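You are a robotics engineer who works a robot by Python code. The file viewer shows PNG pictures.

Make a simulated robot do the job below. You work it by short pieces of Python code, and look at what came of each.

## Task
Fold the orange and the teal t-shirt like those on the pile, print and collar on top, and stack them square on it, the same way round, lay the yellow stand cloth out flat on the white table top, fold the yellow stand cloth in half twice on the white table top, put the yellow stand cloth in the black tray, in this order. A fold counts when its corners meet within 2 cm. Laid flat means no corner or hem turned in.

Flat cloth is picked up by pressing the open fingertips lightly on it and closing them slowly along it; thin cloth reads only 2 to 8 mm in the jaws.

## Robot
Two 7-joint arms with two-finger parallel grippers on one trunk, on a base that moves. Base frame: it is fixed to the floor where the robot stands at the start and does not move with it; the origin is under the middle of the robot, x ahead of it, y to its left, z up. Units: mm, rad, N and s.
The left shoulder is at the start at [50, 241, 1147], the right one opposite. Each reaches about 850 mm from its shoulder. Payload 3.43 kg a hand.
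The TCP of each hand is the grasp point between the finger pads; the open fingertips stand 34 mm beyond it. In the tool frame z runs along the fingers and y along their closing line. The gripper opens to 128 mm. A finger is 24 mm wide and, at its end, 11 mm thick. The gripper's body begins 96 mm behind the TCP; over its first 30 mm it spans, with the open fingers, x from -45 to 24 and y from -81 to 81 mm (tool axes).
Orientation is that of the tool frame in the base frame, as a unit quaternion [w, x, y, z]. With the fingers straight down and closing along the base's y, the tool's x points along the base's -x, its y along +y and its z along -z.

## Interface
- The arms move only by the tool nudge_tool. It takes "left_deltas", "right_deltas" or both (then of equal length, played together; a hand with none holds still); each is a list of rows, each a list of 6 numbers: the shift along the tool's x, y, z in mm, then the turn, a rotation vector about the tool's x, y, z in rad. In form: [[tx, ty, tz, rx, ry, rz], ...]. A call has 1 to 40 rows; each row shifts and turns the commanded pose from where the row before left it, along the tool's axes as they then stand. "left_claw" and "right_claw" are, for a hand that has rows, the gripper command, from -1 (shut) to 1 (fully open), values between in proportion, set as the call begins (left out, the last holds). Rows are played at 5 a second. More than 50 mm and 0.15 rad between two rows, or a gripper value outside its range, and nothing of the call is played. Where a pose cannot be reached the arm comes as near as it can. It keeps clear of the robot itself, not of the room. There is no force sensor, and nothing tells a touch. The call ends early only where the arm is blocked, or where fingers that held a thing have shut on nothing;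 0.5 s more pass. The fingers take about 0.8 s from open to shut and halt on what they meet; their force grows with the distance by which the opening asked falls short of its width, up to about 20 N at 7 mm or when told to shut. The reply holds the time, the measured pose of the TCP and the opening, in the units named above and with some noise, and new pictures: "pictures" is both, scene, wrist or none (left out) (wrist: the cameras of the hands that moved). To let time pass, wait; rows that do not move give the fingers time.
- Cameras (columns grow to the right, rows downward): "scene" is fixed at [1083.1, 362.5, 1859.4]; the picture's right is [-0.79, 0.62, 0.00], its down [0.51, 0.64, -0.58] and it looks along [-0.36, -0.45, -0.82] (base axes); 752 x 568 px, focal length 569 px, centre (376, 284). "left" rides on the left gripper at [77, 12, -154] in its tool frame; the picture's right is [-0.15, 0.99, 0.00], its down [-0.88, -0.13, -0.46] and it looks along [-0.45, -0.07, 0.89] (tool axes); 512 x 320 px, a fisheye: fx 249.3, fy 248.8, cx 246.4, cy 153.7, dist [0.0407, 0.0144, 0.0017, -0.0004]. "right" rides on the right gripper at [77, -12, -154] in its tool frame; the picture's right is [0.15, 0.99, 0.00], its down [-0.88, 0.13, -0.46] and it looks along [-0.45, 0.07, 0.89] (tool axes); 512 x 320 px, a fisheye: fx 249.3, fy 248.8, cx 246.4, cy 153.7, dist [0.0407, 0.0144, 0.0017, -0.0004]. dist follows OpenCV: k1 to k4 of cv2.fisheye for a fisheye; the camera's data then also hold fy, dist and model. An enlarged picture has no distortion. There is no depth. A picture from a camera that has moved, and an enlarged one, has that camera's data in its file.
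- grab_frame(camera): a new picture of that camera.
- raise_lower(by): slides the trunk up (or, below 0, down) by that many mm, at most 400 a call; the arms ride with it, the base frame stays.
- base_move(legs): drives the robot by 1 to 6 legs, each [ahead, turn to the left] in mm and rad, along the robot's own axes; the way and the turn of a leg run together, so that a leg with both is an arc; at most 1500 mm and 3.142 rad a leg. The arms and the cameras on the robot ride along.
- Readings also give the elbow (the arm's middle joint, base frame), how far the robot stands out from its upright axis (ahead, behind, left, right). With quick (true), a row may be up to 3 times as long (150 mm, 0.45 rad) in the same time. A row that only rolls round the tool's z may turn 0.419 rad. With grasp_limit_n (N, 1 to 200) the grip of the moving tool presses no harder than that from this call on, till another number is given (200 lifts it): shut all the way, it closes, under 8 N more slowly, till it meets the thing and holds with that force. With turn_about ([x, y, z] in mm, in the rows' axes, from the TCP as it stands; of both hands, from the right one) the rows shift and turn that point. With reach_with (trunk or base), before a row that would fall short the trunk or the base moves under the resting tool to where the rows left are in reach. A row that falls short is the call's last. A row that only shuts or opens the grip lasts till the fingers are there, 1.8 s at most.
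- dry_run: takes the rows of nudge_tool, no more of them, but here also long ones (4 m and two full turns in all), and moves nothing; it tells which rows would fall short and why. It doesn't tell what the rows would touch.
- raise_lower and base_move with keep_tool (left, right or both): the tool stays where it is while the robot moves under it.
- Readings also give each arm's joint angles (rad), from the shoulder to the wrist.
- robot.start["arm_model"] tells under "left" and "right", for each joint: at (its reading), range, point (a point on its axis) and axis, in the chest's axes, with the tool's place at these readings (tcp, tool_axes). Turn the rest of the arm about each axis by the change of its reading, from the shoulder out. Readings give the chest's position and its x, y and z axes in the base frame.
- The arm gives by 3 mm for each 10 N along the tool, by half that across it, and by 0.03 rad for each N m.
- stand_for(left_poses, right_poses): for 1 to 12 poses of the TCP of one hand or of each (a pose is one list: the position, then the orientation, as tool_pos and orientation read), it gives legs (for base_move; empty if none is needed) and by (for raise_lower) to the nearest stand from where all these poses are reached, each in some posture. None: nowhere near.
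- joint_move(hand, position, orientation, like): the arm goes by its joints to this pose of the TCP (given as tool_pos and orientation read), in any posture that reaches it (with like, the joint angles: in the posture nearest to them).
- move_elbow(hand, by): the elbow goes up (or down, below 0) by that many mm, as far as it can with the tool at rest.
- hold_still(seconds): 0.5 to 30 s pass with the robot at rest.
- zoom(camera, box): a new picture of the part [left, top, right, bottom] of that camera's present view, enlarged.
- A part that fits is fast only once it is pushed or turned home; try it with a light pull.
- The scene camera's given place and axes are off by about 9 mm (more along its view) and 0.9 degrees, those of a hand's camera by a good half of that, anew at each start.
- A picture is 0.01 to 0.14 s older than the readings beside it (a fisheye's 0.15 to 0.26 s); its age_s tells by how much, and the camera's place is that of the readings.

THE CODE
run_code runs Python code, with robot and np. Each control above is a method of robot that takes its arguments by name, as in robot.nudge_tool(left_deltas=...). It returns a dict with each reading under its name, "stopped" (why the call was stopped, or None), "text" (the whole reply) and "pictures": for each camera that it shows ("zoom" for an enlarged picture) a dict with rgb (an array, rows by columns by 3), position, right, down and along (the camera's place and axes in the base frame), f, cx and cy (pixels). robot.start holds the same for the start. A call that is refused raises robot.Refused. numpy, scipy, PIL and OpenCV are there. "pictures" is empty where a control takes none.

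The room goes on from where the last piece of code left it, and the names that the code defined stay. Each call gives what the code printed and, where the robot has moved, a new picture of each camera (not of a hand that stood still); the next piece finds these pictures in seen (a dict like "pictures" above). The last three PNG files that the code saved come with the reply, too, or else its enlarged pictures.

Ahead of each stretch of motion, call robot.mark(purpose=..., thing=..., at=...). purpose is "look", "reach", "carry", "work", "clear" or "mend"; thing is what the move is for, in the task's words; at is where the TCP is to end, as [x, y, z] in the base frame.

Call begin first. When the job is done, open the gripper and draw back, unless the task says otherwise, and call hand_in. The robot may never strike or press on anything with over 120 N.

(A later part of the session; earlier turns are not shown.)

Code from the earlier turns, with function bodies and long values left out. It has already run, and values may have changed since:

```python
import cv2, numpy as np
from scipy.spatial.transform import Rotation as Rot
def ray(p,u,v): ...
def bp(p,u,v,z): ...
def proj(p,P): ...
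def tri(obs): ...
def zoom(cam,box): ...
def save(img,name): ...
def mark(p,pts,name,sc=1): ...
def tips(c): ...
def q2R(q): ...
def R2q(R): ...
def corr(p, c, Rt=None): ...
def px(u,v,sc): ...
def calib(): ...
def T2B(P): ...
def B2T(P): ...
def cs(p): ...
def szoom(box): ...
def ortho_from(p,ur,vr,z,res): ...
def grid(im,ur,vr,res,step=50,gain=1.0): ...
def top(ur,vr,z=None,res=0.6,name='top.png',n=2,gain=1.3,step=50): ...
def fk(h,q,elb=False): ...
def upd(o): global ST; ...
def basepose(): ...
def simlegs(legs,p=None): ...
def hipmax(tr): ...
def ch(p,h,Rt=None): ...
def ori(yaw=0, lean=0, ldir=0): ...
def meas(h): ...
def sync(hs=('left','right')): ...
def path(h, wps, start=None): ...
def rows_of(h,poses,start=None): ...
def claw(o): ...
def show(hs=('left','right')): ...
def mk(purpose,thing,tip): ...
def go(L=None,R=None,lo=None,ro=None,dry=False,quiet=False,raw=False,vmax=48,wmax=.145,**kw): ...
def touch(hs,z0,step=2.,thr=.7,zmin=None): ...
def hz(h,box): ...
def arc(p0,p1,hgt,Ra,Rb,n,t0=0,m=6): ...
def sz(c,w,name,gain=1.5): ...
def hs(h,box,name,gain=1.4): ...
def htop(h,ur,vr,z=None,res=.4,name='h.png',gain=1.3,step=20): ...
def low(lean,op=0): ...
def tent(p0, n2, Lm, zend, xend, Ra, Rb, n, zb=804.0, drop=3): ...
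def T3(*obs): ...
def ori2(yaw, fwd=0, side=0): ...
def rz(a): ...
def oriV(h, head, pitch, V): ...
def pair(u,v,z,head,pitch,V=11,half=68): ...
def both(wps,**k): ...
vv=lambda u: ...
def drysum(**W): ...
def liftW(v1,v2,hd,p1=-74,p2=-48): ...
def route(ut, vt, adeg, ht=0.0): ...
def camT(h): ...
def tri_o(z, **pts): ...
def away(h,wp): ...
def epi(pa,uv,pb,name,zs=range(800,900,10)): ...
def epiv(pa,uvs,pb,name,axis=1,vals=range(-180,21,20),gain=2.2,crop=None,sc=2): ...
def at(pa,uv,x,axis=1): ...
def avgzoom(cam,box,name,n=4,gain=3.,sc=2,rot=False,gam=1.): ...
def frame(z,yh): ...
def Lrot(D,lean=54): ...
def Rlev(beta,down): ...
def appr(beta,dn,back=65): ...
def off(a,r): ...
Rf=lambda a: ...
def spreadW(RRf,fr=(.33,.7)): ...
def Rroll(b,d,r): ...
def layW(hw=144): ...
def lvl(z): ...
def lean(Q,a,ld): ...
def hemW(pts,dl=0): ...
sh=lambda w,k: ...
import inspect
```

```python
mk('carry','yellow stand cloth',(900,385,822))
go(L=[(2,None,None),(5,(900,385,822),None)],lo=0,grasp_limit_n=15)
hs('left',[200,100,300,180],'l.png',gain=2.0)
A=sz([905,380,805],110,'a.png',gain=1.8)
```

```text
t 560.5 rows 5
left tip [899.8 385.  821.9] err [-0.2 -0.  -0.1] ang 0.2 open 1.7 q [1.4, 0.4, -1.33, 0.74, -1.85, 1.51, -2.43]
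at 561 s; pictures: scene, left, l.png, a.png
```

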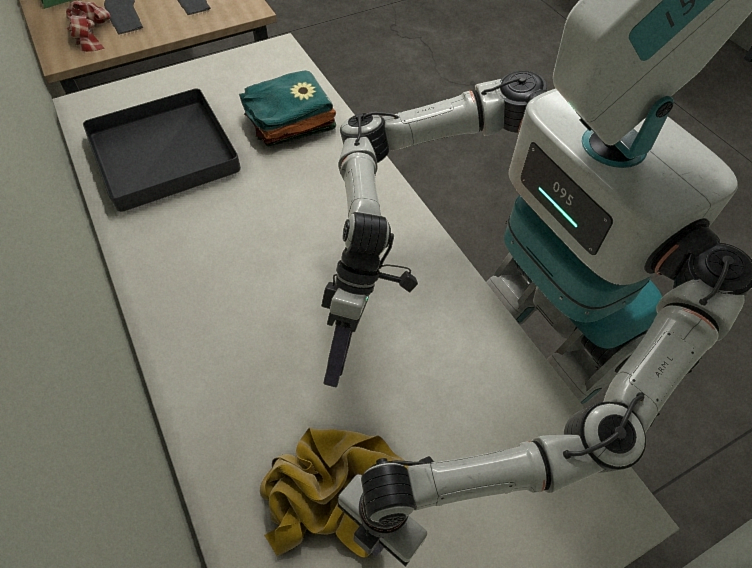

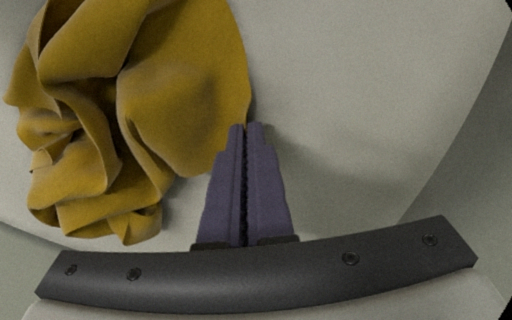

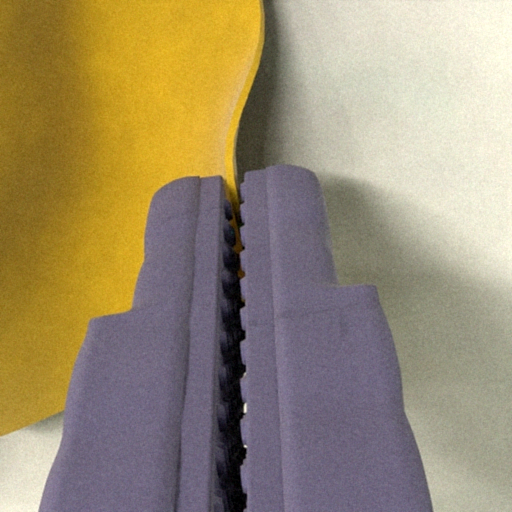

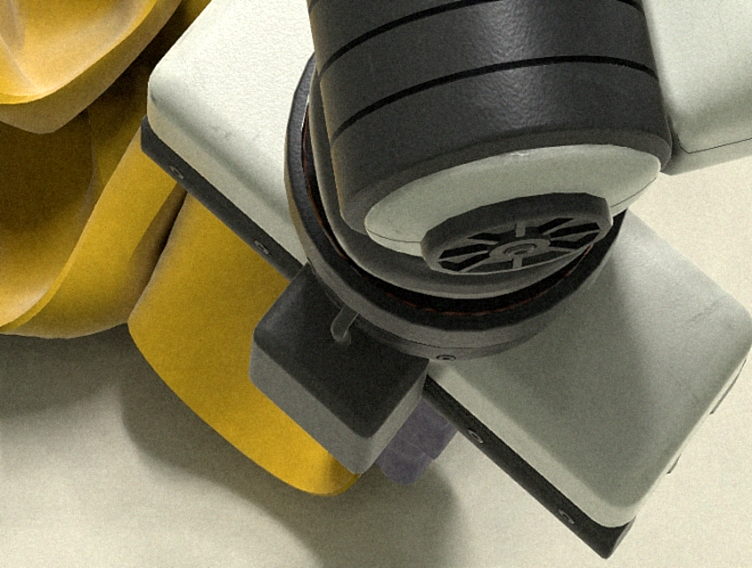

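```python
mk('carry','yellow stand cloth',(878,395,835))
go(L=[(5,(878,395,835),ori(30,22,155))])
legs=[[0,float(np.radians(14))]]
tr=simlegs(legs);print(tr[-1],hipmax(tr))
A=sz([900,260,835],200,'a.png',gain=2.0)
```

```text
t 561.9 rows 5
left tip [877.5 395.8 835.2] err [-0.5  0.8  0.2] ang 0.3 open 1.7 q [1.23, 0.83, -1.21, 1.39, -1.84, 1.24, -2.12]
[256.8 106.3   0.3] 420.6468463773687
at 562 s; pictures: scene, left, a.png
```

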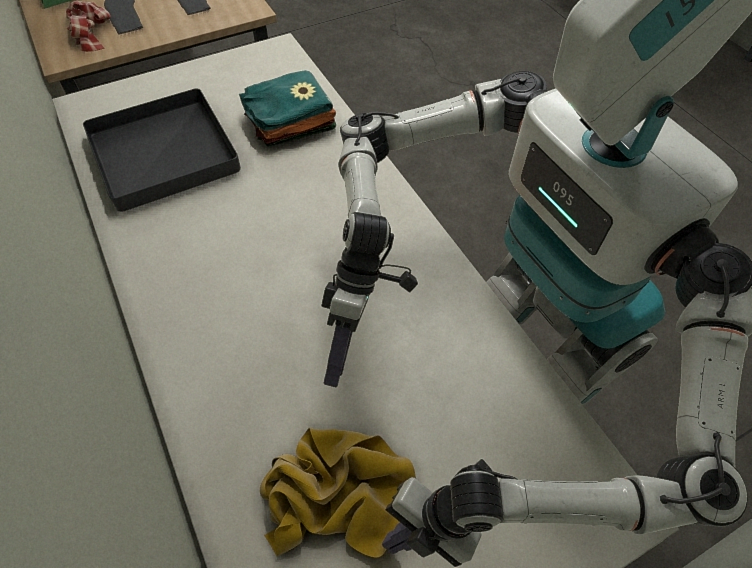

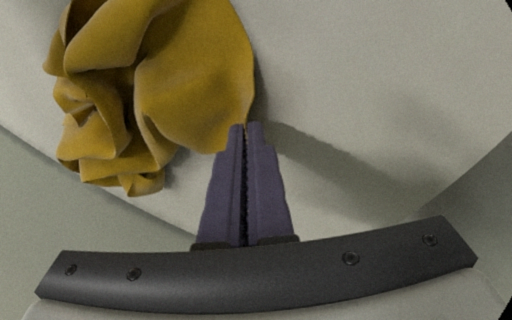

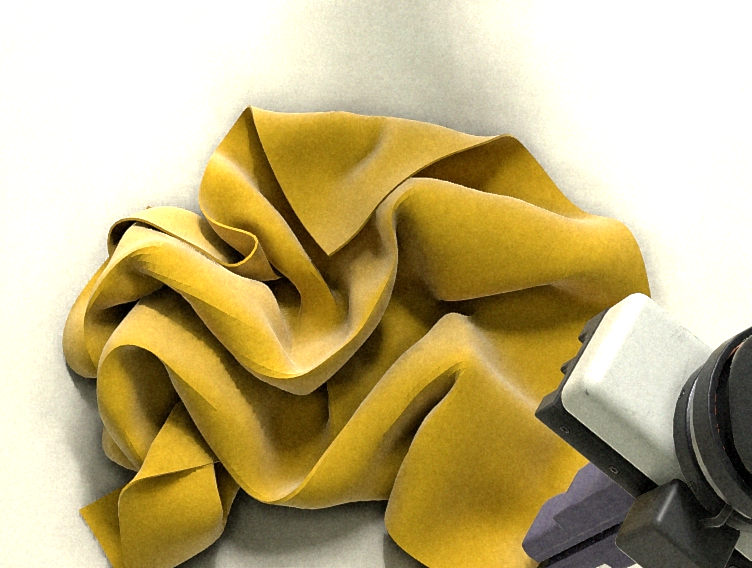

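```python
def emul(p,Q,legs):
    u0,v0,h0=basepose();u1,v1,h1=simlegs(legs)[-1]
    Rz=Rot.from_euler('z',h0-h1).as_matrix()
    return np.array([u0,v0,0])+Rz@(np.array(p,float)-[u1,v1,0]),Rz@Q
pB=(908,228,820)
for legs in ([[0,0.0001]],[[0,np.radians(8)]],[[-14,np.radians(14)]],[[-22,np.radians(20)]]):
    print(legs,hipmax(simlegs(legs)))
    for ln in (8,12,16,20,25,30):
        p,Q=emul(pB,ori(10,ln,225),legs)
        s=drysum(R=[(8,p,Q)])
        print('  ',ln,s[:110])
        if 'every' in s: break
```

```text
[[0, 0.0001]] 393.77677670731543
   8 right hand would fall short: row 6, 7, 8 (row 6: the arm would meet the robot's body; short by 13.0 mm and 0.0
   12 right hand would fall short: row 7, 8 (row 7: the arm is stretched; short by 19.0 mm and 0.122 rad
   16 right hand would fall short: row 7, 8 (row 7: the arm would meet the robot's body; short by 11.0 mm and 0.07 r
   20 right hand would fall short: row 8 (row 8: the arm would meet the robot's body; short by 6.0 mm and 0.087 rad
   25 every row is in reach
[[0, np.float64(0.13962634015954636)]] 410.23668431879236
   8 right hand would fall short: row 7, 8 (row 7: the arm is stretched; short by 5.0 mm and 0.035 rad
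   12 every row is in reach
[[-14, np.float64(0.24434609527920614)]] 406.81312808983245
   8 right hand would fall short: row 8 (row 8: the arm is stretched; short by 5.0 mm and 0.07 rad
   12 every row is in reach
[[-22, np.float64(0.3490658503988659)]] 407.7660836929268
   8 every row is in reach
at 562 s; pictures: scene
```

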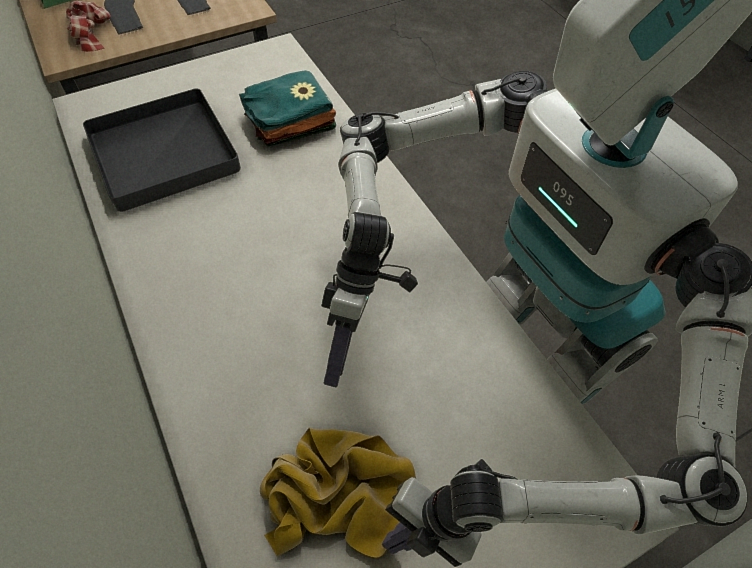

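```python
legs=[[-5,float(np.radians(9))]]
print(hipmax(simlegs(legs)))
mk('reach','yellow stand cloth',(900,222,870))
o=upd(robot.base_move(legs=legs,keep_tool='left'));print(o['stopped'],basepose())
sync(['left','right']);show()
for ln in (10,12,14):
    print(ln,drysum(R=[(6,(900,222,872),ori(15,ln,225)),(10,(908,228,820),None)]))
```

```text
407.11881114739754
None (np.float64(248.84534502082883), np.float64(101.92563103294812), np.float64(0.17116314711239763))
left tip [878.  394.8 834.7] err [0. 0. 0.] ang 0.0 open 1.7 q [1.29, 0.53, -1.24, 1.12, -1.84, 1.24, -2.25]
right tip [833.1 222.4 935. ] err [0. 0. 0.] ang 0.0 open 29.6 q [1.38, 0.38, -1.27, 1.59, -2.03, 1.26, -1.25]
10 right hand would fall short: row 8, 9, 10 (row 8: the arm is stretched; short by 15.0 mm and 0.0 rad
12 right hand would fall short: row 10 (row 10: the arm would meet the robot's body; short by 10.0 mm and 0.0 rad
14 every row is in reach
at 564 s; pictures: scene, right
```

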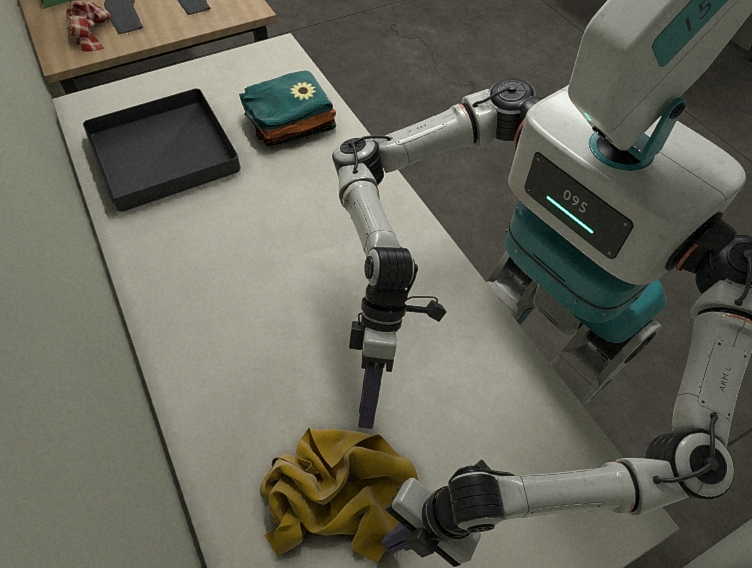

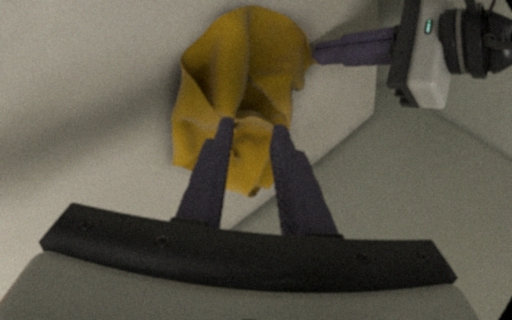

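```python
QB=ori(12,15,228)
print(drysum(R=[(7,(898,218,872),QB),(11,(908,228,820),None)]))
go(R=[(7,(898,218,872),QB)],ro=32)
A=sz([900,230,835],130,'a.png',gain=2.0)
C=hs('right',[190,60,330,200],'r.png',gain=2.2)
```

```text
every row is in reach
t 566.0 rows 7
right tip [897.1 218.3 872.1] err [-0.9  0.3  0.1] ang 0.2 open 32.6 q [1.49, -0.02, -1.38, 0.69, -1.78, 1.36, -2.49]
at 566 s; pictures: scene, right, a.png, r.png
```

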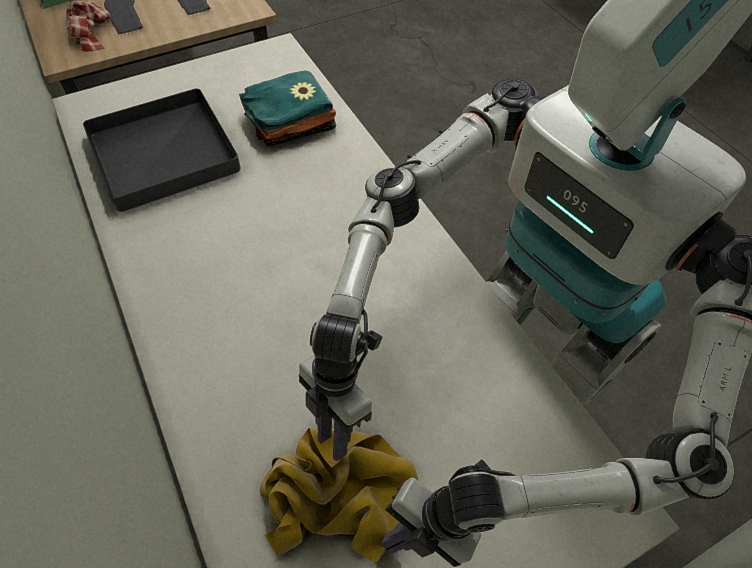

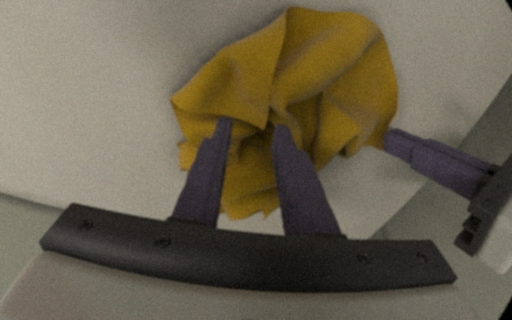

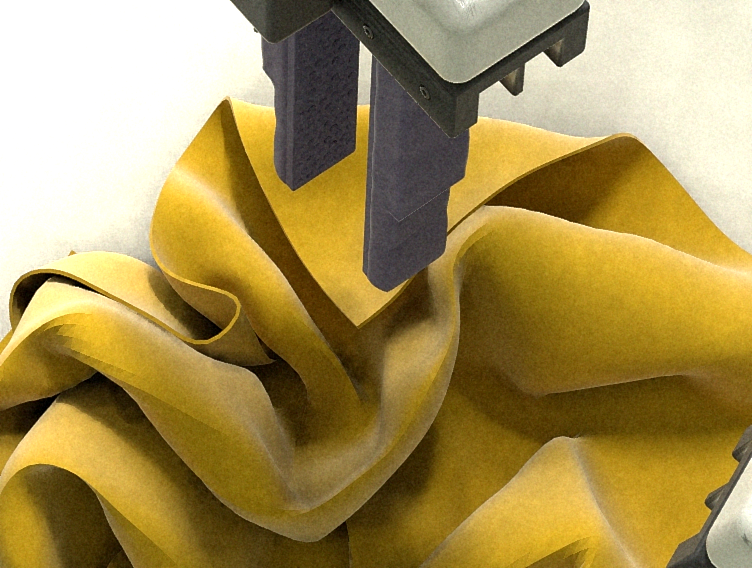

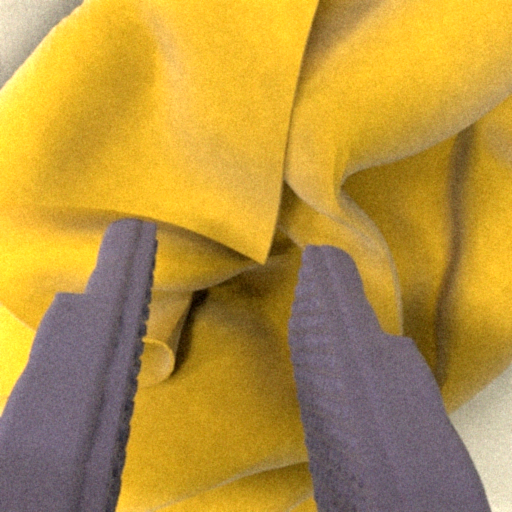

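```python
print(T3((A,358,327),(C,264,264)))
print(T3((A,447,230),(C,284,180)))
for h in ['right']:
    p,Q=meas(h)
    for s in (-1,1):
        for x in (-12,12):
            X=p+Q[:,1]*s*16.3+Q[:,0]*x
            print(s,x,X.round(0),proj(C,T2B(X)).round(0),proj(A,T2B(X)).round(0))
```

```text
(array([910.8, 240.5, 837.7]), [np.float64(0.5), np.float64(0.5)])
(array([876.6, 229.9, 852.4]), [np.float64(1.1), np.float64(1.1)])
-1 -12 [912. 205. 872.] [149. 316.] [299. 189.]
-1 12 [889. 200. 867.] [160. 222.] [362. 147.]
1 -12 [905. 236. 877.] [282. 334.] [365. 264.]
1 12 [882. 232. 872.] [301. 242.] [429. 221.]
at 566 s; pictures: none, as the robot has not moved
```

```python
mk('reach','yellow stand cloth',(908,224,824))
print(drysum(R=[(3,(904,220,858),None),(7,(908,224,824),None)]))
go(R=[(3,(904,220,858),None),(7,(908,224,824),None)],ro=43)
A=sz([900,230,835],130,'a.png',gain=2.0)
C=hs('right',[190,60,330,200],'r.png',gain=2.2)
```

```text
every row is in reach
t 567.7 rows 7
right tip [907.1 224.3 823.7] err [-0.9  0.3 -0.3] ang 0.2 open 42.8 q [1.42, -0.12, -1.4, 0.47, -1.78, 1.27, -2.6]
at 568 s; pictures: scene, right, a.png, r.png
```

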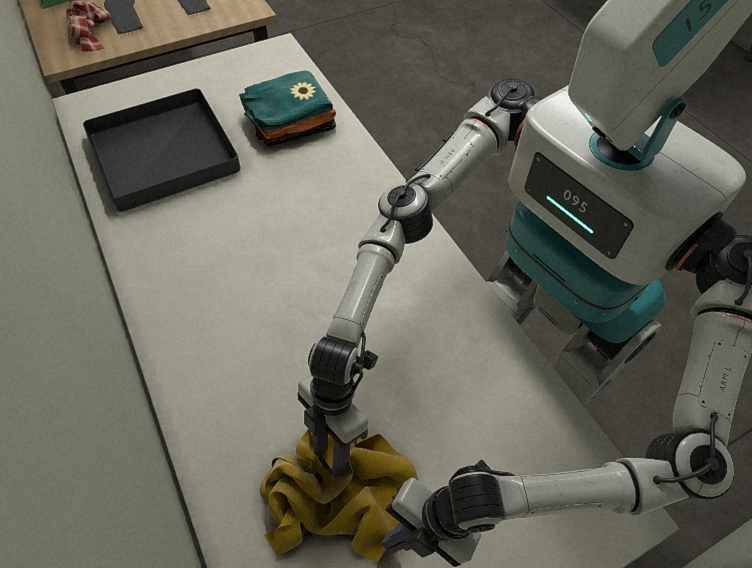

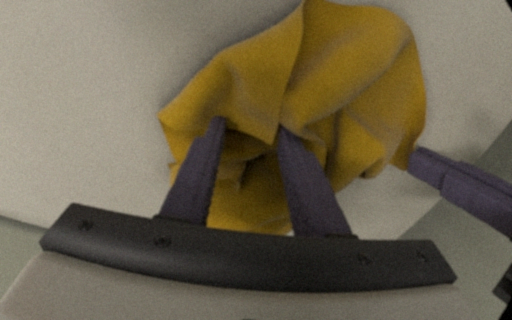

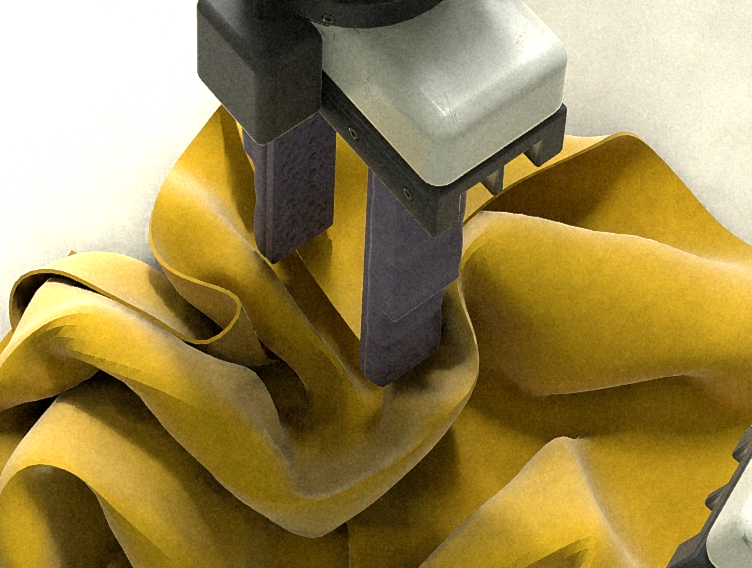

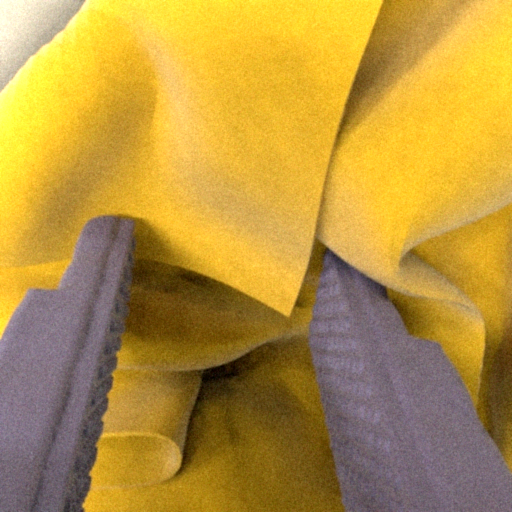

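```python
go(R=[(3,None,None),(7,(905,223,824),None),(9,None,None)],ro=0,grasp_limit_n=6)
C=hs('right',[190,60,330,200],'r0.png',gain=2.2)
A=sz([900,230,835],130,'a.png',gain=2.0)
```

```text
t 572.3 rows 9
right tip [904.8 223.1 824. ] err [-0.2  0.1  0. ] ang 0.2 open 2.0 q [1.42, -0.1, -1.4, 0.52, -1.79, 1.27, -2.57]
at 572 s; pictures: scene, right, r0.png, a.png
```

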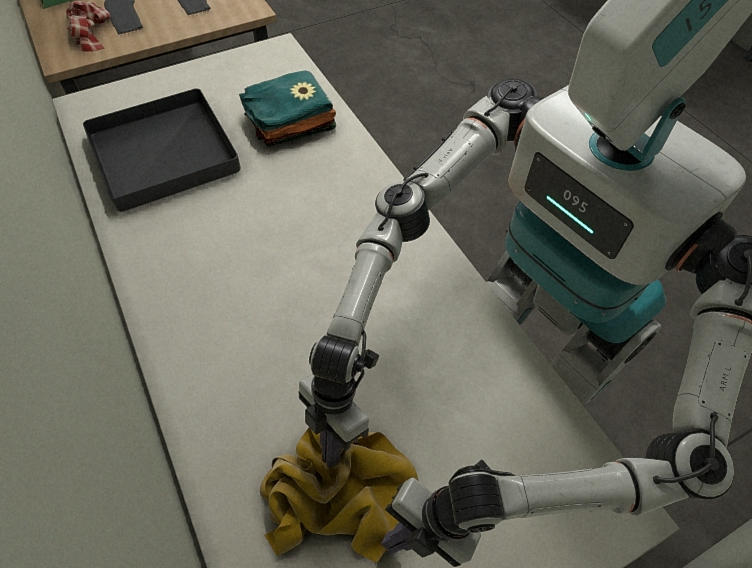

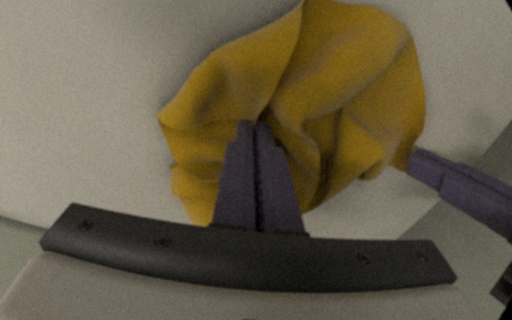

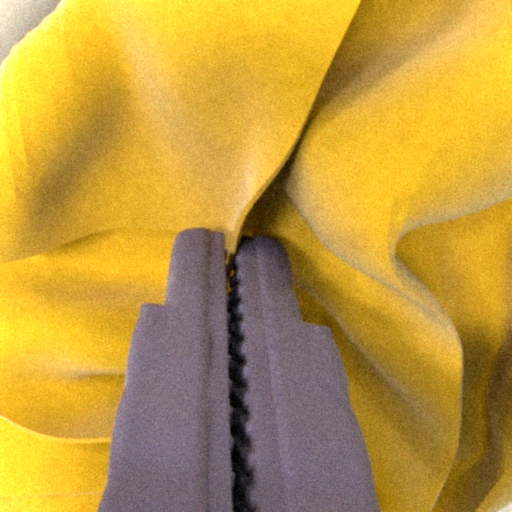

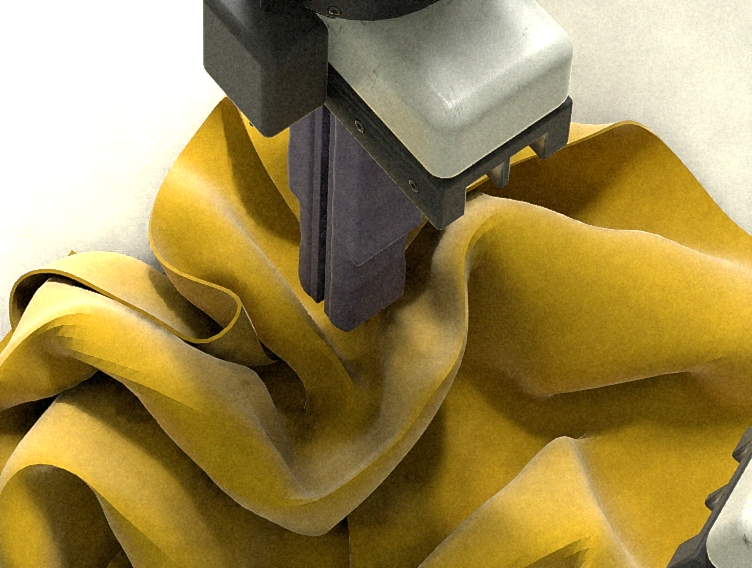

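```python
l3,r3=pair(770,195,1080,10,-30,V=5,half=160)
W=dict(L=[(2,None,None),(6,(865,393,868),ori(45,18,165)),(11,(800,372,975),ori(80,22,180)),(16,*l3)],
       R=[(2,None,None),(6,(882,190,878),ori(-12,17,225)),(11,(830,85,975),ori(-55,22,205)),(16,*r3)])
print(drysum(**W))
```

```text
every row is in reach
at 572 s; pictures: scene
```

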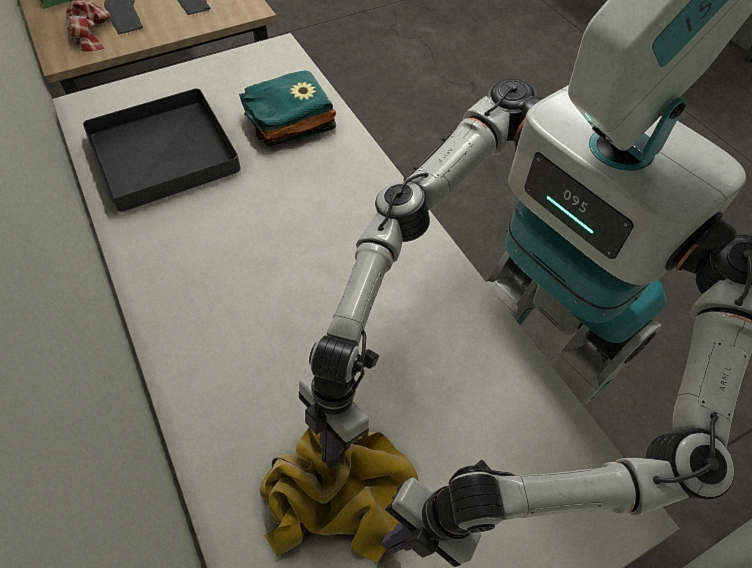

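```python
mk('carry','yellow stand cloth',(770,195,1080))
go(**W,lo=0,ro=0,grasp_limit_n=18)
A=sz([800,200,960],330,'a.png',gain=1.8)
```

```text
t 576.4 rows 18
left tip [ 741.7  352.4 1080. ] err [-0.5 -0.2  0. ] ang 0.1 open 1.7 q [1.64, 0.72, -1.08, 1.91, -1.8, 1.77, -0.49]
right tip [ 797.6   37.9 1080. ] err [-0.2  0.4  0. ] ang 0.1 open 2.0 q [1.65, 0.7, -1.09, 1.9, -1.8, 1.76, -0.49]
at 577 s; pictures: scene, right, left, a.png
```

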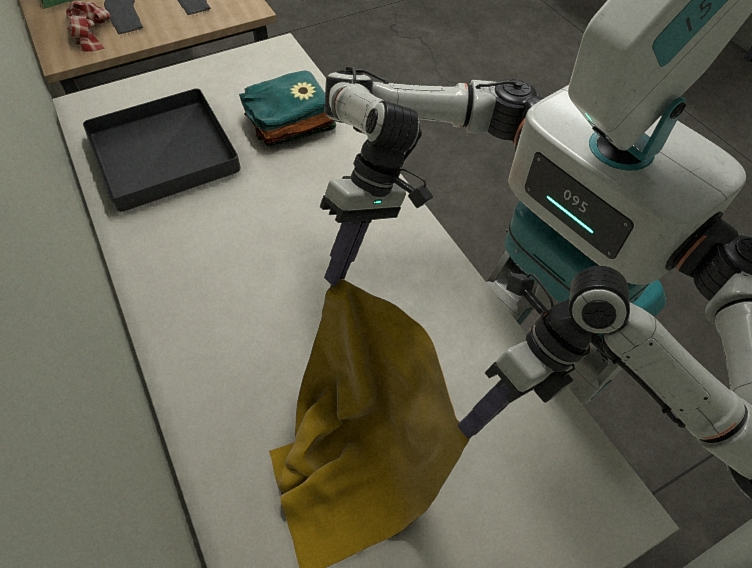

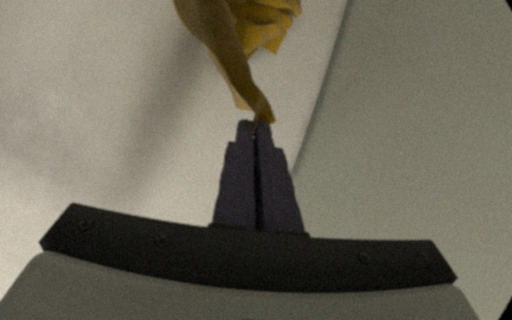

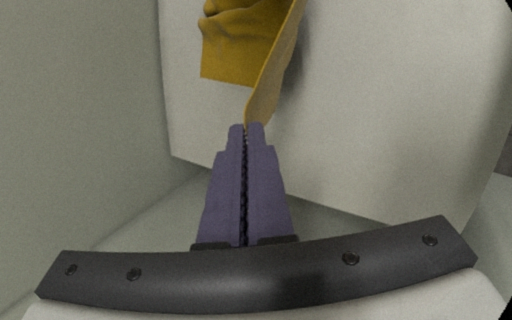

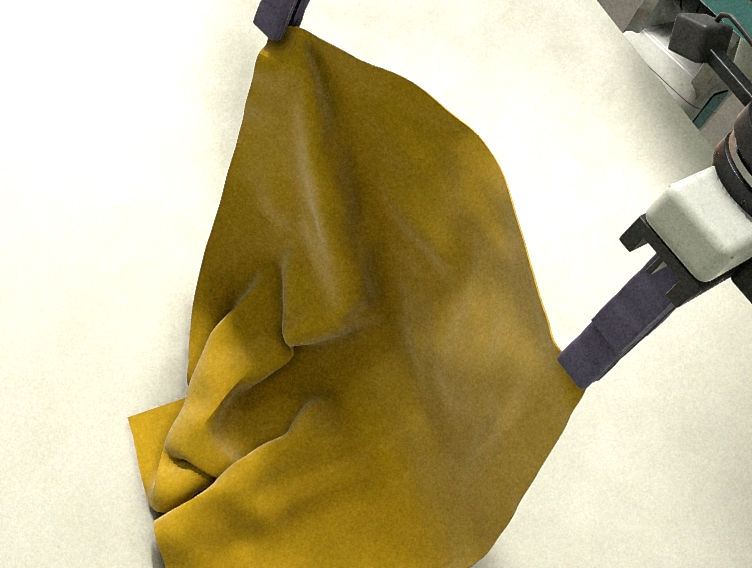

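```python
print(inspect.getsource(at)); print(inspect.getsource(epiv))
Lz=hs('left',[100,0,400,200],'l.png',gain=1.8)
C=hs('right',[100,0,400,200],'r.png',gain=2.0)
for z in (1040,1060,1080,1100):
    P=np.array([at(A,a,b,z if 0<i<5 else 1080) for i,(a,b) in enumerate([(300,28),(400,75),(470,125),(505,175),(530,270),(558,350)])])
    print(z,P.round(0).tolist(),np.linalg.norm(np.diff(P,axis=0),axis=1).sum())
print(at(A,128,417,802))
```

```text
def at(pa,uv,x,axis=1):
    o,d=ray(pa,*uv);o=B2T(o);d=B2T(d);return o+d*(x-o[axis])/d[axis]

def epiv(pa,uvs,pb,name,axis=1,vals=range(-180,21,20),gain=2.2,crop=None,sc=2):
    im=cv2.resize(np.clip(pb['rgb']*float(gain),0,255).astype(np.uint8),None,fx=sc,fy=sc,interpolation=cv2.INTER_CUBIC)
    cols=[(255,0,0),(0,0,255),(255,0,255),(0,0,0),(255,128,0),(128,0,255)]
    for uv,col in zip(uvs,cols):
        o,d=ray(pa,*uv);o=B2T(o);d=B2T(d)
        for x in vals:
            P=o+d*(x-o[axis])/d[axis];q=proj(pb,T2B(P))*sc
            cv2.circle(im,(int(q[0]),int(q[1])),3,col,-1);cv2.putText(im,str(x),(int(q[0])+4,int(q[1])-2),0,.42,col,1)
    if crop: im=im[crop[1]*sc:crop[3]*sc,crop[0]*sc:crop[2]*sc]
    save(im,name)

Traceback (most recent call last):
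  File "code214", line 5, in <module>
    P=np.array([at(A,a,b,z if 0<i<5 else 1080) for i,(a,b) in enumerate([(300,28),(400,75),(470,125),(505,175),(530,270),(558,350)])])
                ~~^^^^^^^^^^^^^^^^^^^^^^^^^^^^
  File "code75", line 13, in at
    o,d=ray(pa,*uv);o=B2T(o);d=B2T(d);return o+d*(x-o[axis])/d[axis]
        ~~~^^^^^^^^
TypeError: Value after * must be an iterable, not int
at 578 s; pictures: l.png, r.png
```

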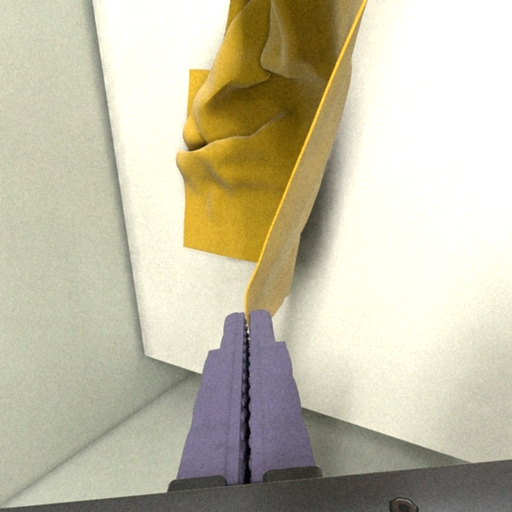

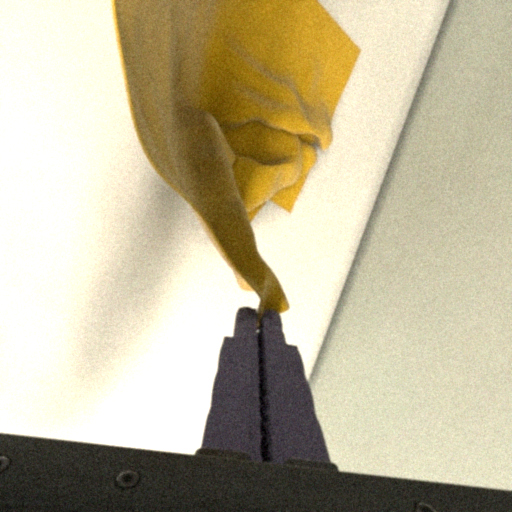

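```python
for z in (1020,1040,1060,1080):
    pts=[(300,28),(400,75),(470,125),(505,175),(530,270),(558,350)];wz=[0,.6,1,1,.5,0]
    P=np.array([at(A,p,1080+(z-1080)*w,2) for p,w in zip(pts,wz)])
    print(z,P.round(0).tolist(),np.linalg.norm(np.diff(P,axis=0),axis=1).sum())
print('D',at(A,(128,417),802,2),at(Lz,(190,69),802,2),at(C,(290,212),802,2))
print('C',at(Lz,(184,247),802,2),at(C,(360,50),802,2))
print('left side touch',at(Lz,(259,262),803,2))
```

```text
1020 [[783.0, 46.0, 1080.0], [726.0, 94.0, 1044.0], [692.0, 144.0, 1020.0], [691.0, 192.0, 1020.0], [726.0, 273.0, 1050.0], [749.0, 337.0, 1080.0]] 363.1955860669961
1040 [[783.0, 46.0, 1080.0], [730.0, 101.0, 1056.0], [700.0, 153.0, 1040.0], [699.0, 200.0, 1040.0], [729.0, 277.0, 1060.0], [749.0, 337.0, 1080.0]] 340.80292506480623
1060 [[783.0, 46.0, 1080.0], [734.0, 108.0, 1068.0], [708.0, 163.0, 1060.0], [707.0, 209.0, 1060.0], [733.0, 280.0, 1070.0], [749.0, 337.0, 1080.0]] 324.2081296907859
1080 [[783.0, 46.0, 1080.0], [738.0, 114.0, 1080.0], [715.0, 173.0, 1080.0], [714.0, 217.0, 1080.0], [736.0, 284.0, 1080.0], [749.0, 337.0, 1080.0]] 314.1671388885599
D [997.1 148.  802. ] [992.5 146.1 802. ] [995.7 149.5 802. ]
C [1023.9  368.9  802. ] [1027.   371.9  802. ]
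left side touch [884.6 376.6 803. ]
at 578 s; pictures: none, as the robot has not moved
```

```python
W=both([(9,890,215,1310,10,-62)],V=3,half=171)
print(drysum(**W))
mk('carry','yellow stand cloth',(890,215,1310))
go(**W)
A=sz([880,200,1050],400,'a.png',gain=1.8)
```

```text
every row is in reach
t 579.7 rows 9
left tip [ 860.9  382.8 1310.2] err [ 0.5 -0.6  0.2] ang 0.2 open 1.7 q [1.92, 0.56, -1.07, 1.52, -2.14, 1.55, -0.77]
right tip [ 920.2   46.  1310.3] err [ 0.5 -0.6  0.3] ang 0.1 open 2.0 q [1.92, 0.56, -1.08, 1.52, -2.14, 1.54, -0.77]
at 580 s; pictures: scene, right, left, a.png
```

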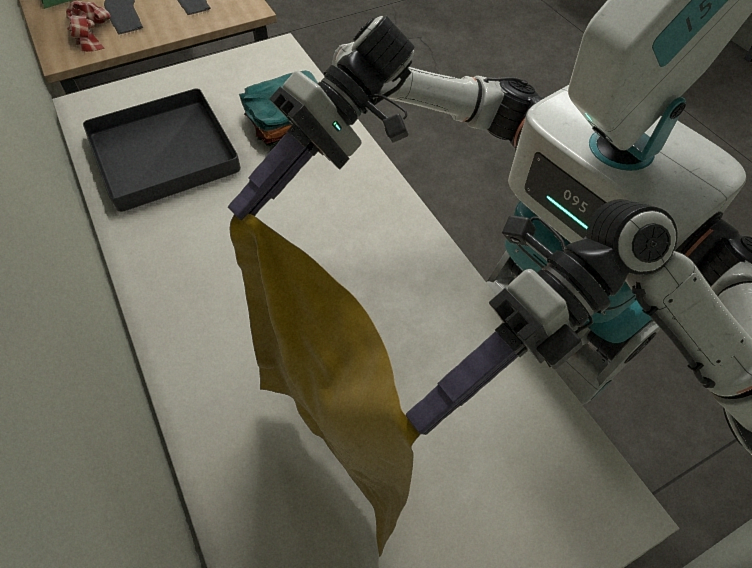

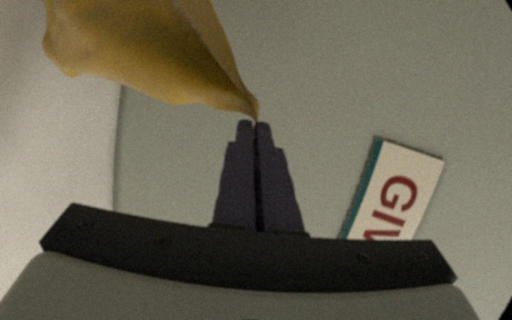

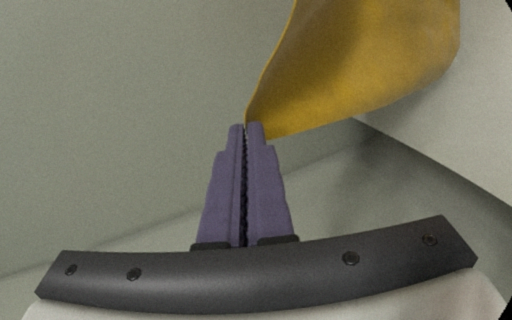

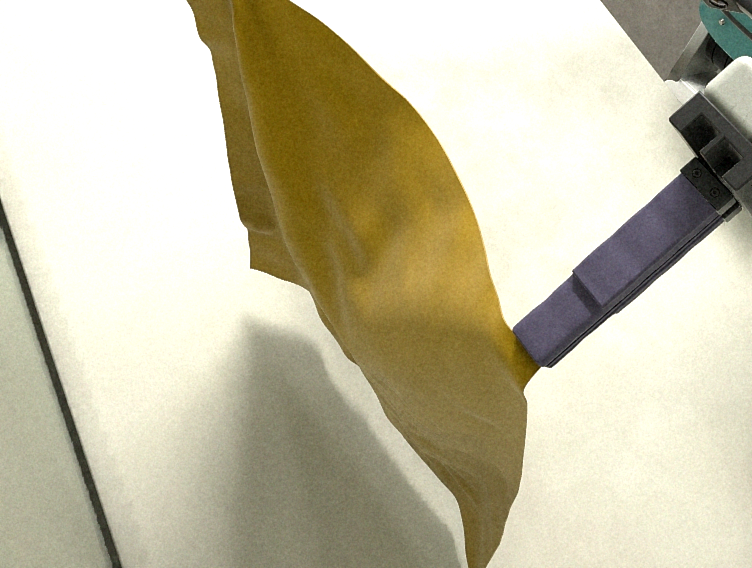

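```python
S=robot.grab_frame(camera='scene')['pictures']['scene']
A=sz([880,200,1050],560,'a.png',gain=1.8)
Lz=hs('left',[220,0,512,180],'l.png',gain=1.8)
C=hs('right',[0,0,300,180],'r.png',gain=2.0)
```

```text
at 584 s; pictures: a.png, l.png, r.png
```

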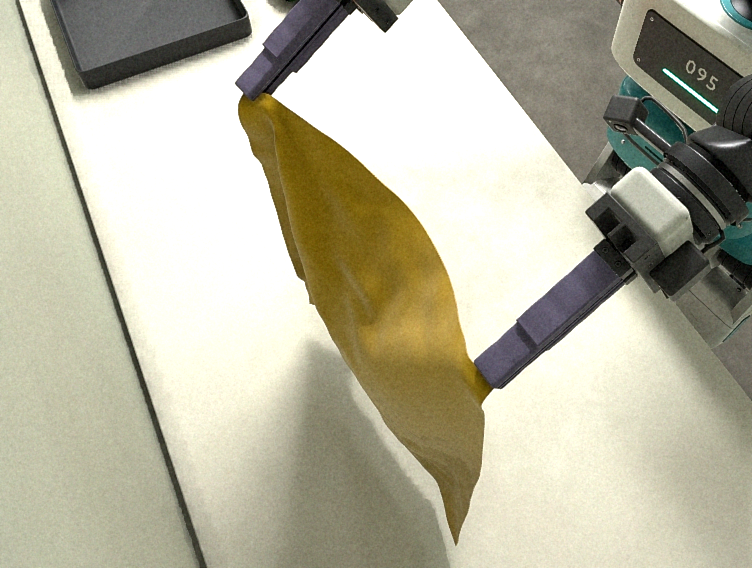

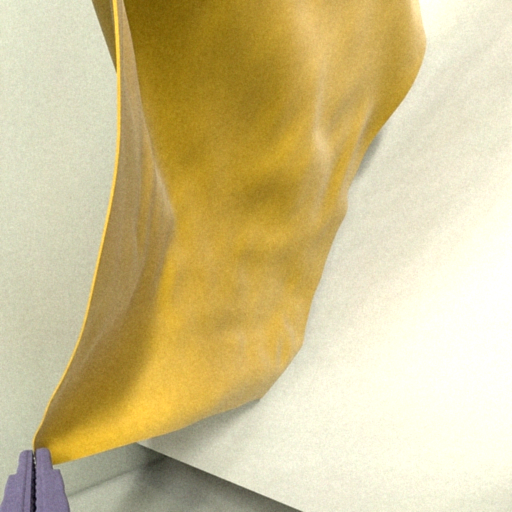

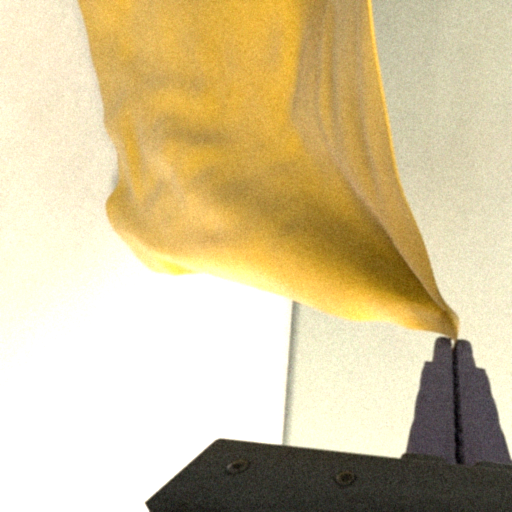

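```python
def oncurve(pa,uv,pb,curve,zs):
    cur=np.array(curve,float);d=np.concatenate([np.linspace(cur[i],cur[i+1],60) for i in range(len(cur)-1)])
    best=None
    for z in zs:
        P=at(pa,uv,z,2);q=proj(pb,T2B(P));e=np.linalg.norm(d-q,axis=1).min()
        if best is None or e<best[0]:best=(e,P)
    return best
Lc=[(35,440),(75,355),(100,265),(115,170),(119,60),(115,0)]
Cc=[(457,325),(435,280),(412,215),(392,150),(378,70),(369,0)]
for uv in [(466,345),(458,310),(448,275),(432,240),(415,215),(385,186),(350,155),(310,125)]:
    a=oncurve(A,uv,Lz,Lc,np.arange(1200,1330,1.));b=oncurve(A,uv,C,Cc,np.arange(1200,1330,1.))
    print(uv,round(a[0],1),a[1].round(0),round(b[0],1),b[1].round(0))
print(T3((A,456,546),(Lz,259,400)))
```

```text
(466, 345) 0.3 [ 863.  351. 1299.] 429.4 [ 838.  316. 1200.]
(458, 310) 0.3 [ 851.  318. 1287.] 360.9 [ 827.  283. 1200.]
(448, 275) 0.6 [ 841.  283. 1279.] 287.2 [ 818.  246. 1200.]
(432, 240) 0.3 [ 835.  243. 1273.] 187.2 [ 823.  221. 1231.]
(415, 215) 0.2 [ 836.  212. 1271.] 89.7 [ 831.  203. 1255.]
(385, 186) 30.2 [ 848.  176. 1278.] 1.2 [ 847.  174. 1275.]
(350, 155) 183.0 [ 871.  159. 1318.] 1.1 [ 863.  135. 1285.]
(310, 125) 383.3 [ 891.  121. 1329.] 0.5 [ 885.   97. 1300.]
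(array([881.8, 410.7, 839.8]), [np.float64(1.7), np.float64(1.7)])
at 584 s; pictures: none, as the robot has not moved
```

```python
mk('carry','yellow stand cloth',(1060,104,1295))
u0,v0,h0=basepose()
legs=[[6,float(-h0)]];print(hipmax(simlegs(legs)))
o=upd(robot.base_move(legs=legs));print(o['stopped'],basepose())
sync(['left','right']);show()
vc=basepose()[1]
W=both([(7,1065,vc,1298,0,-70),(11,1015,vc,1255,0,-66),(16,900,vc,1140,0,-55),(24,700,vc,935,0,-25),(29,605,vc,842,0,-8),(33,570,vc,812,0,-3)],V=3,half=183)
print(drysum(**W))
```

```text
403.6744501461322
None (np.float64(258.118934233149), np.float64(103.46528785222277), np.float64(-0.0008368528876023518))
left tip [ 905.6  276.3 1309.4] err [0. 0. 0.] ang 0.0 open 1.7 q [1.92, 0.56, -1.07, 1.53, -2.14, 1.55, -0.76]
right tip [ 906.8  -65.8 1309.9] err [0. 0. 0.] ang 0.0 open 2.0 q [1.92, 0.56, -1.08, 1.52, -2.14, 1.54, -0.77]
every row is in reach
at 586 s; pictures: scene, right, left
```

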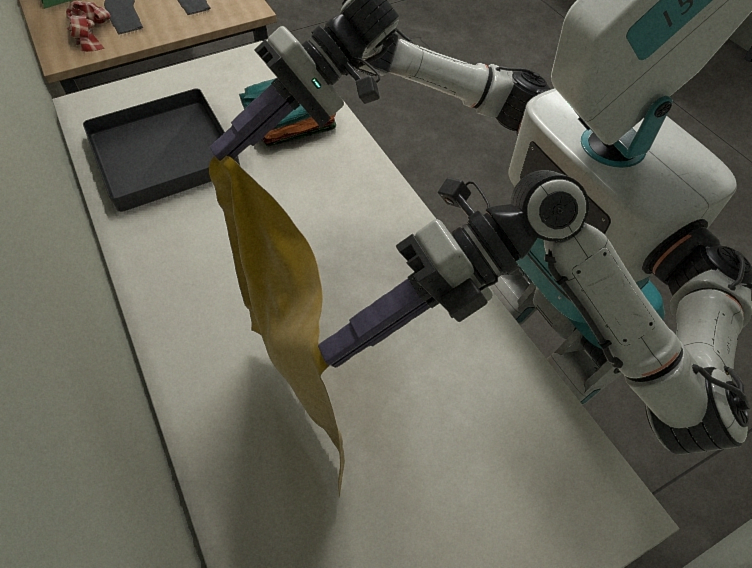

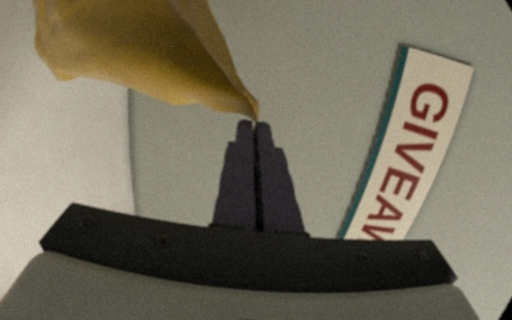

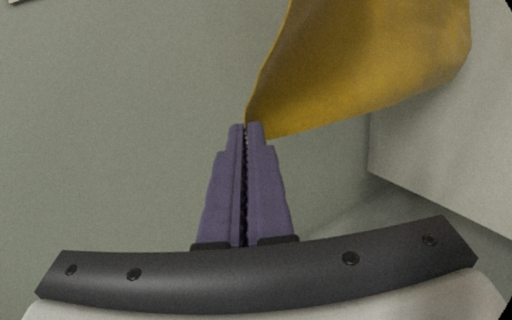

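```python
vc=104
mk('work','yellow stand cloth',(800,vc,1040))
W=both([(8,1055,vc,1298,0,-70),(10,1055,vc,1292,0,-70),(14,1005,vc,1252,0,-66),(19,895,vc,1140,0,-55),(24,795,vc,1040,0,-40)],V=3,half=183)
go(**W)
A=sz([880,104,880],420,'a.png',gain=1.8)
```

```text
t 591.2 rows 24
left tip [ 794.9  287.  1039.9] err [-0.1 -0.  -0.1] ang 0.2 open 1.7 q [1.53, 0.85, -1.16, 2.12, -2.04, 1.61, -0.42]
right tip [ 794.7  -79.8 1039.9] err [-0.3 -0.8 -0.1] ang 0.1 open 2.0 q [1.53, 0.85, -1.16, 2.12, -2.04, 1.61, -0.43]
at 591 s; pictures: scene, right, left, a.png
```

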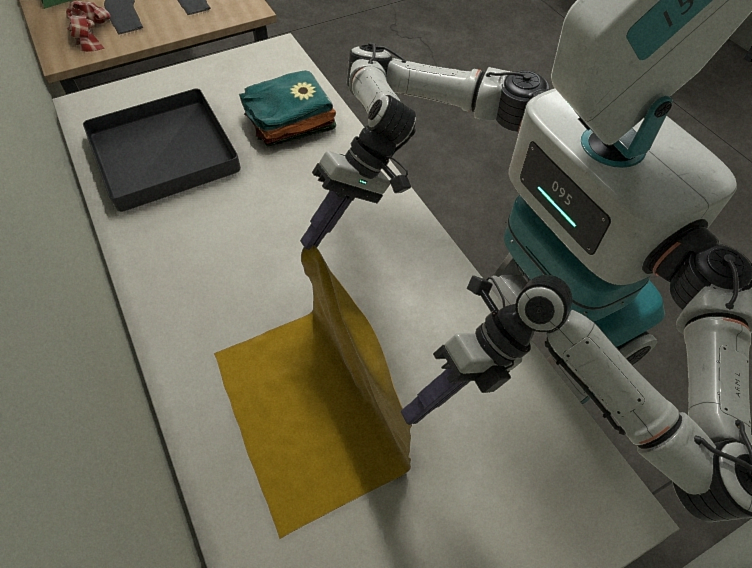

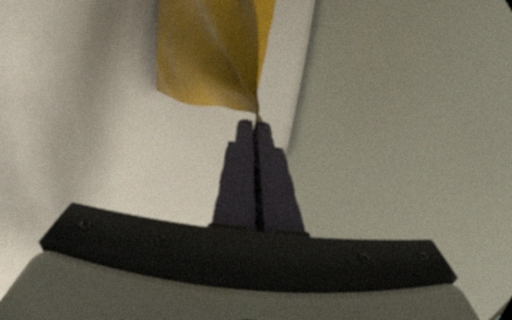

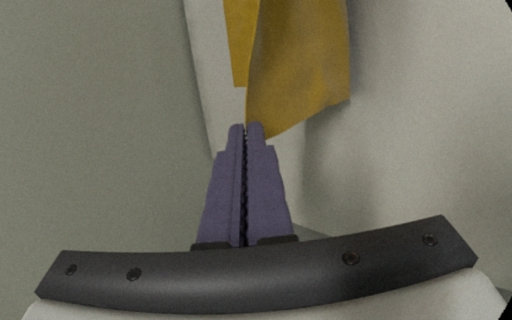

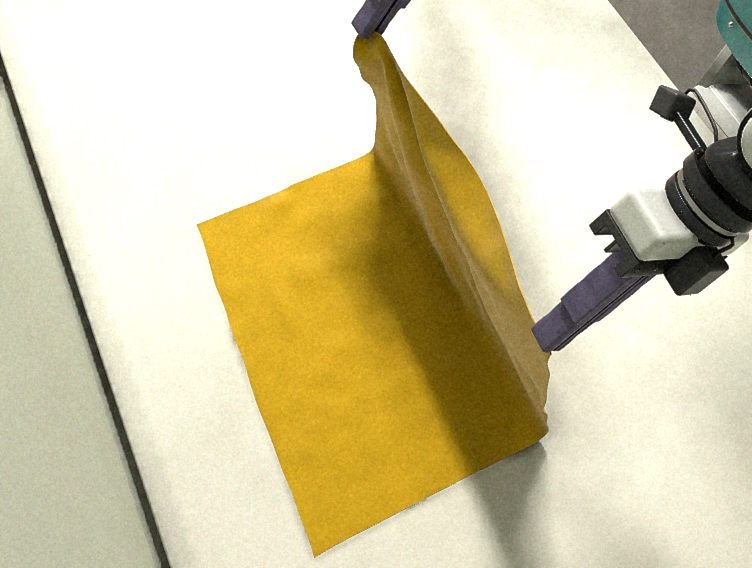

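```python
for p in [(198,224),(315,556),(373,152),(540,440)]: print(at(A,p,802,2).round(0))
top((700,1120),(-160,360),z=802,res=0.7,name='y0.png',gain=1.6)
```

```text
[1020.  -93.  802.]
[1037.  297.  802.]
[802. -90. 802.]
[794. 302. 802.]
at 592 s; pictures: y0.png
```

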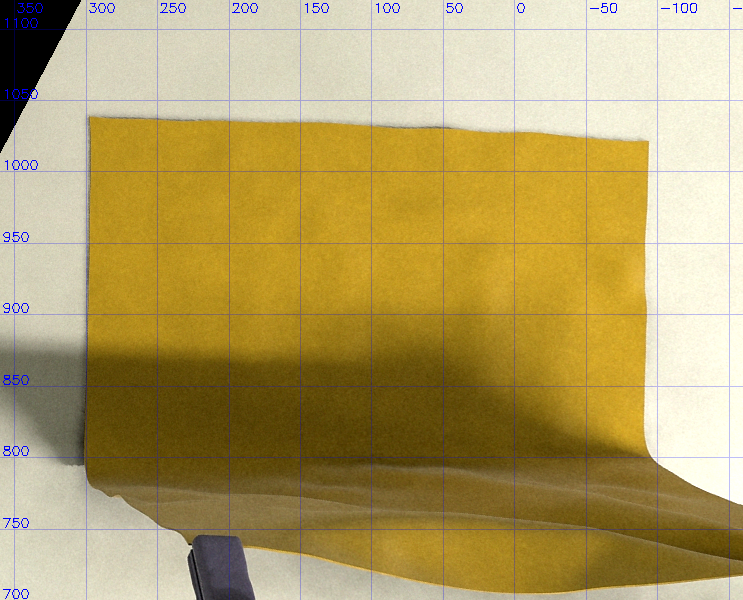

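```python
W=both([(5,690,vc,940,0,-25),(10,595,vc,850,0,-8),(14,556,vc,818,0,-2)],V=3,half=185)
s=drysum(**W);print(s)
if 'every' in s:
    mk('work','yellow stand cloth',(556,vc,818))
    go(**W)
    top((480,1100),(-160,360),z=802,res=0.8,name='y0.png',gain=1.6)
    A=sz([600,104,810],300,'a.png',gain=1.8)
```

```text
every row is in reach
STOPPED stopped in row 3 (left hand): the held thing left the tool; the commanded pose is now the measured one
t: 593.1
left_tool_pos: [776.1, 156.8, 1029.6]
left_orientation: [0.163, -0.61, 0.74, -0.232]
left_opening: 0.0
left_joint angles: [1.484, 0.881, -1.161, 2.185, -1.955, 1.651, -0.377]
left_elbow: [611.0, 473.0, 1133.0]
right_tool_pos: [711.0, -209.3, 1029.5]
right_orientation: [0.198, 0.731, 0.621, 0.201]
right_opening: 2.0
right_joint angles: [1.487, 0.885, -1.164, 2.183, -1.946, 1.644, -0.377]
right_elbow: [446.0, -450.0, 1133.0]
left joints allow a turn about the tool's z of: [2.618, -3.491]
right joints allow a turn about the tool's z of: [3.491, -2.618]
trunk travel left (down, up): [-314.0, 87.0]
robot x, y, heading: [272.2, 56.9, -0.176]
stands out: [510.0, 280.0, 540.0, 540.0]
chest position: [271.2, 57.7, 1143.2]
chest axes: [[0.9845, -0.1752, 0.0003], [0.1752, 0.9845, 0.0], [-0.0003, 0.0001, 1.0]]
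stopped in row 3 (left hand): the held thing left the tool; the commanded pose is now the measured one
t 593.1 rows 14
left tip [ 754.8  288.  1001.9] err [198.8  -1.  183.9] ang 30.8 open 0.0 q [1.48, 0.88, -1.16, 2.19, -1.96, 1.65, -0.38]
right tip [ 754.4  -80.4 1001.8] err [198.4   0.6 183.8] ang 30.6 open 2.0 q [1.49, 0.89, -1.16, 2.18, -1.95, 1.64, -0.38]
at 594 s; pictures: scene, right, left, y0.png, a.png
```

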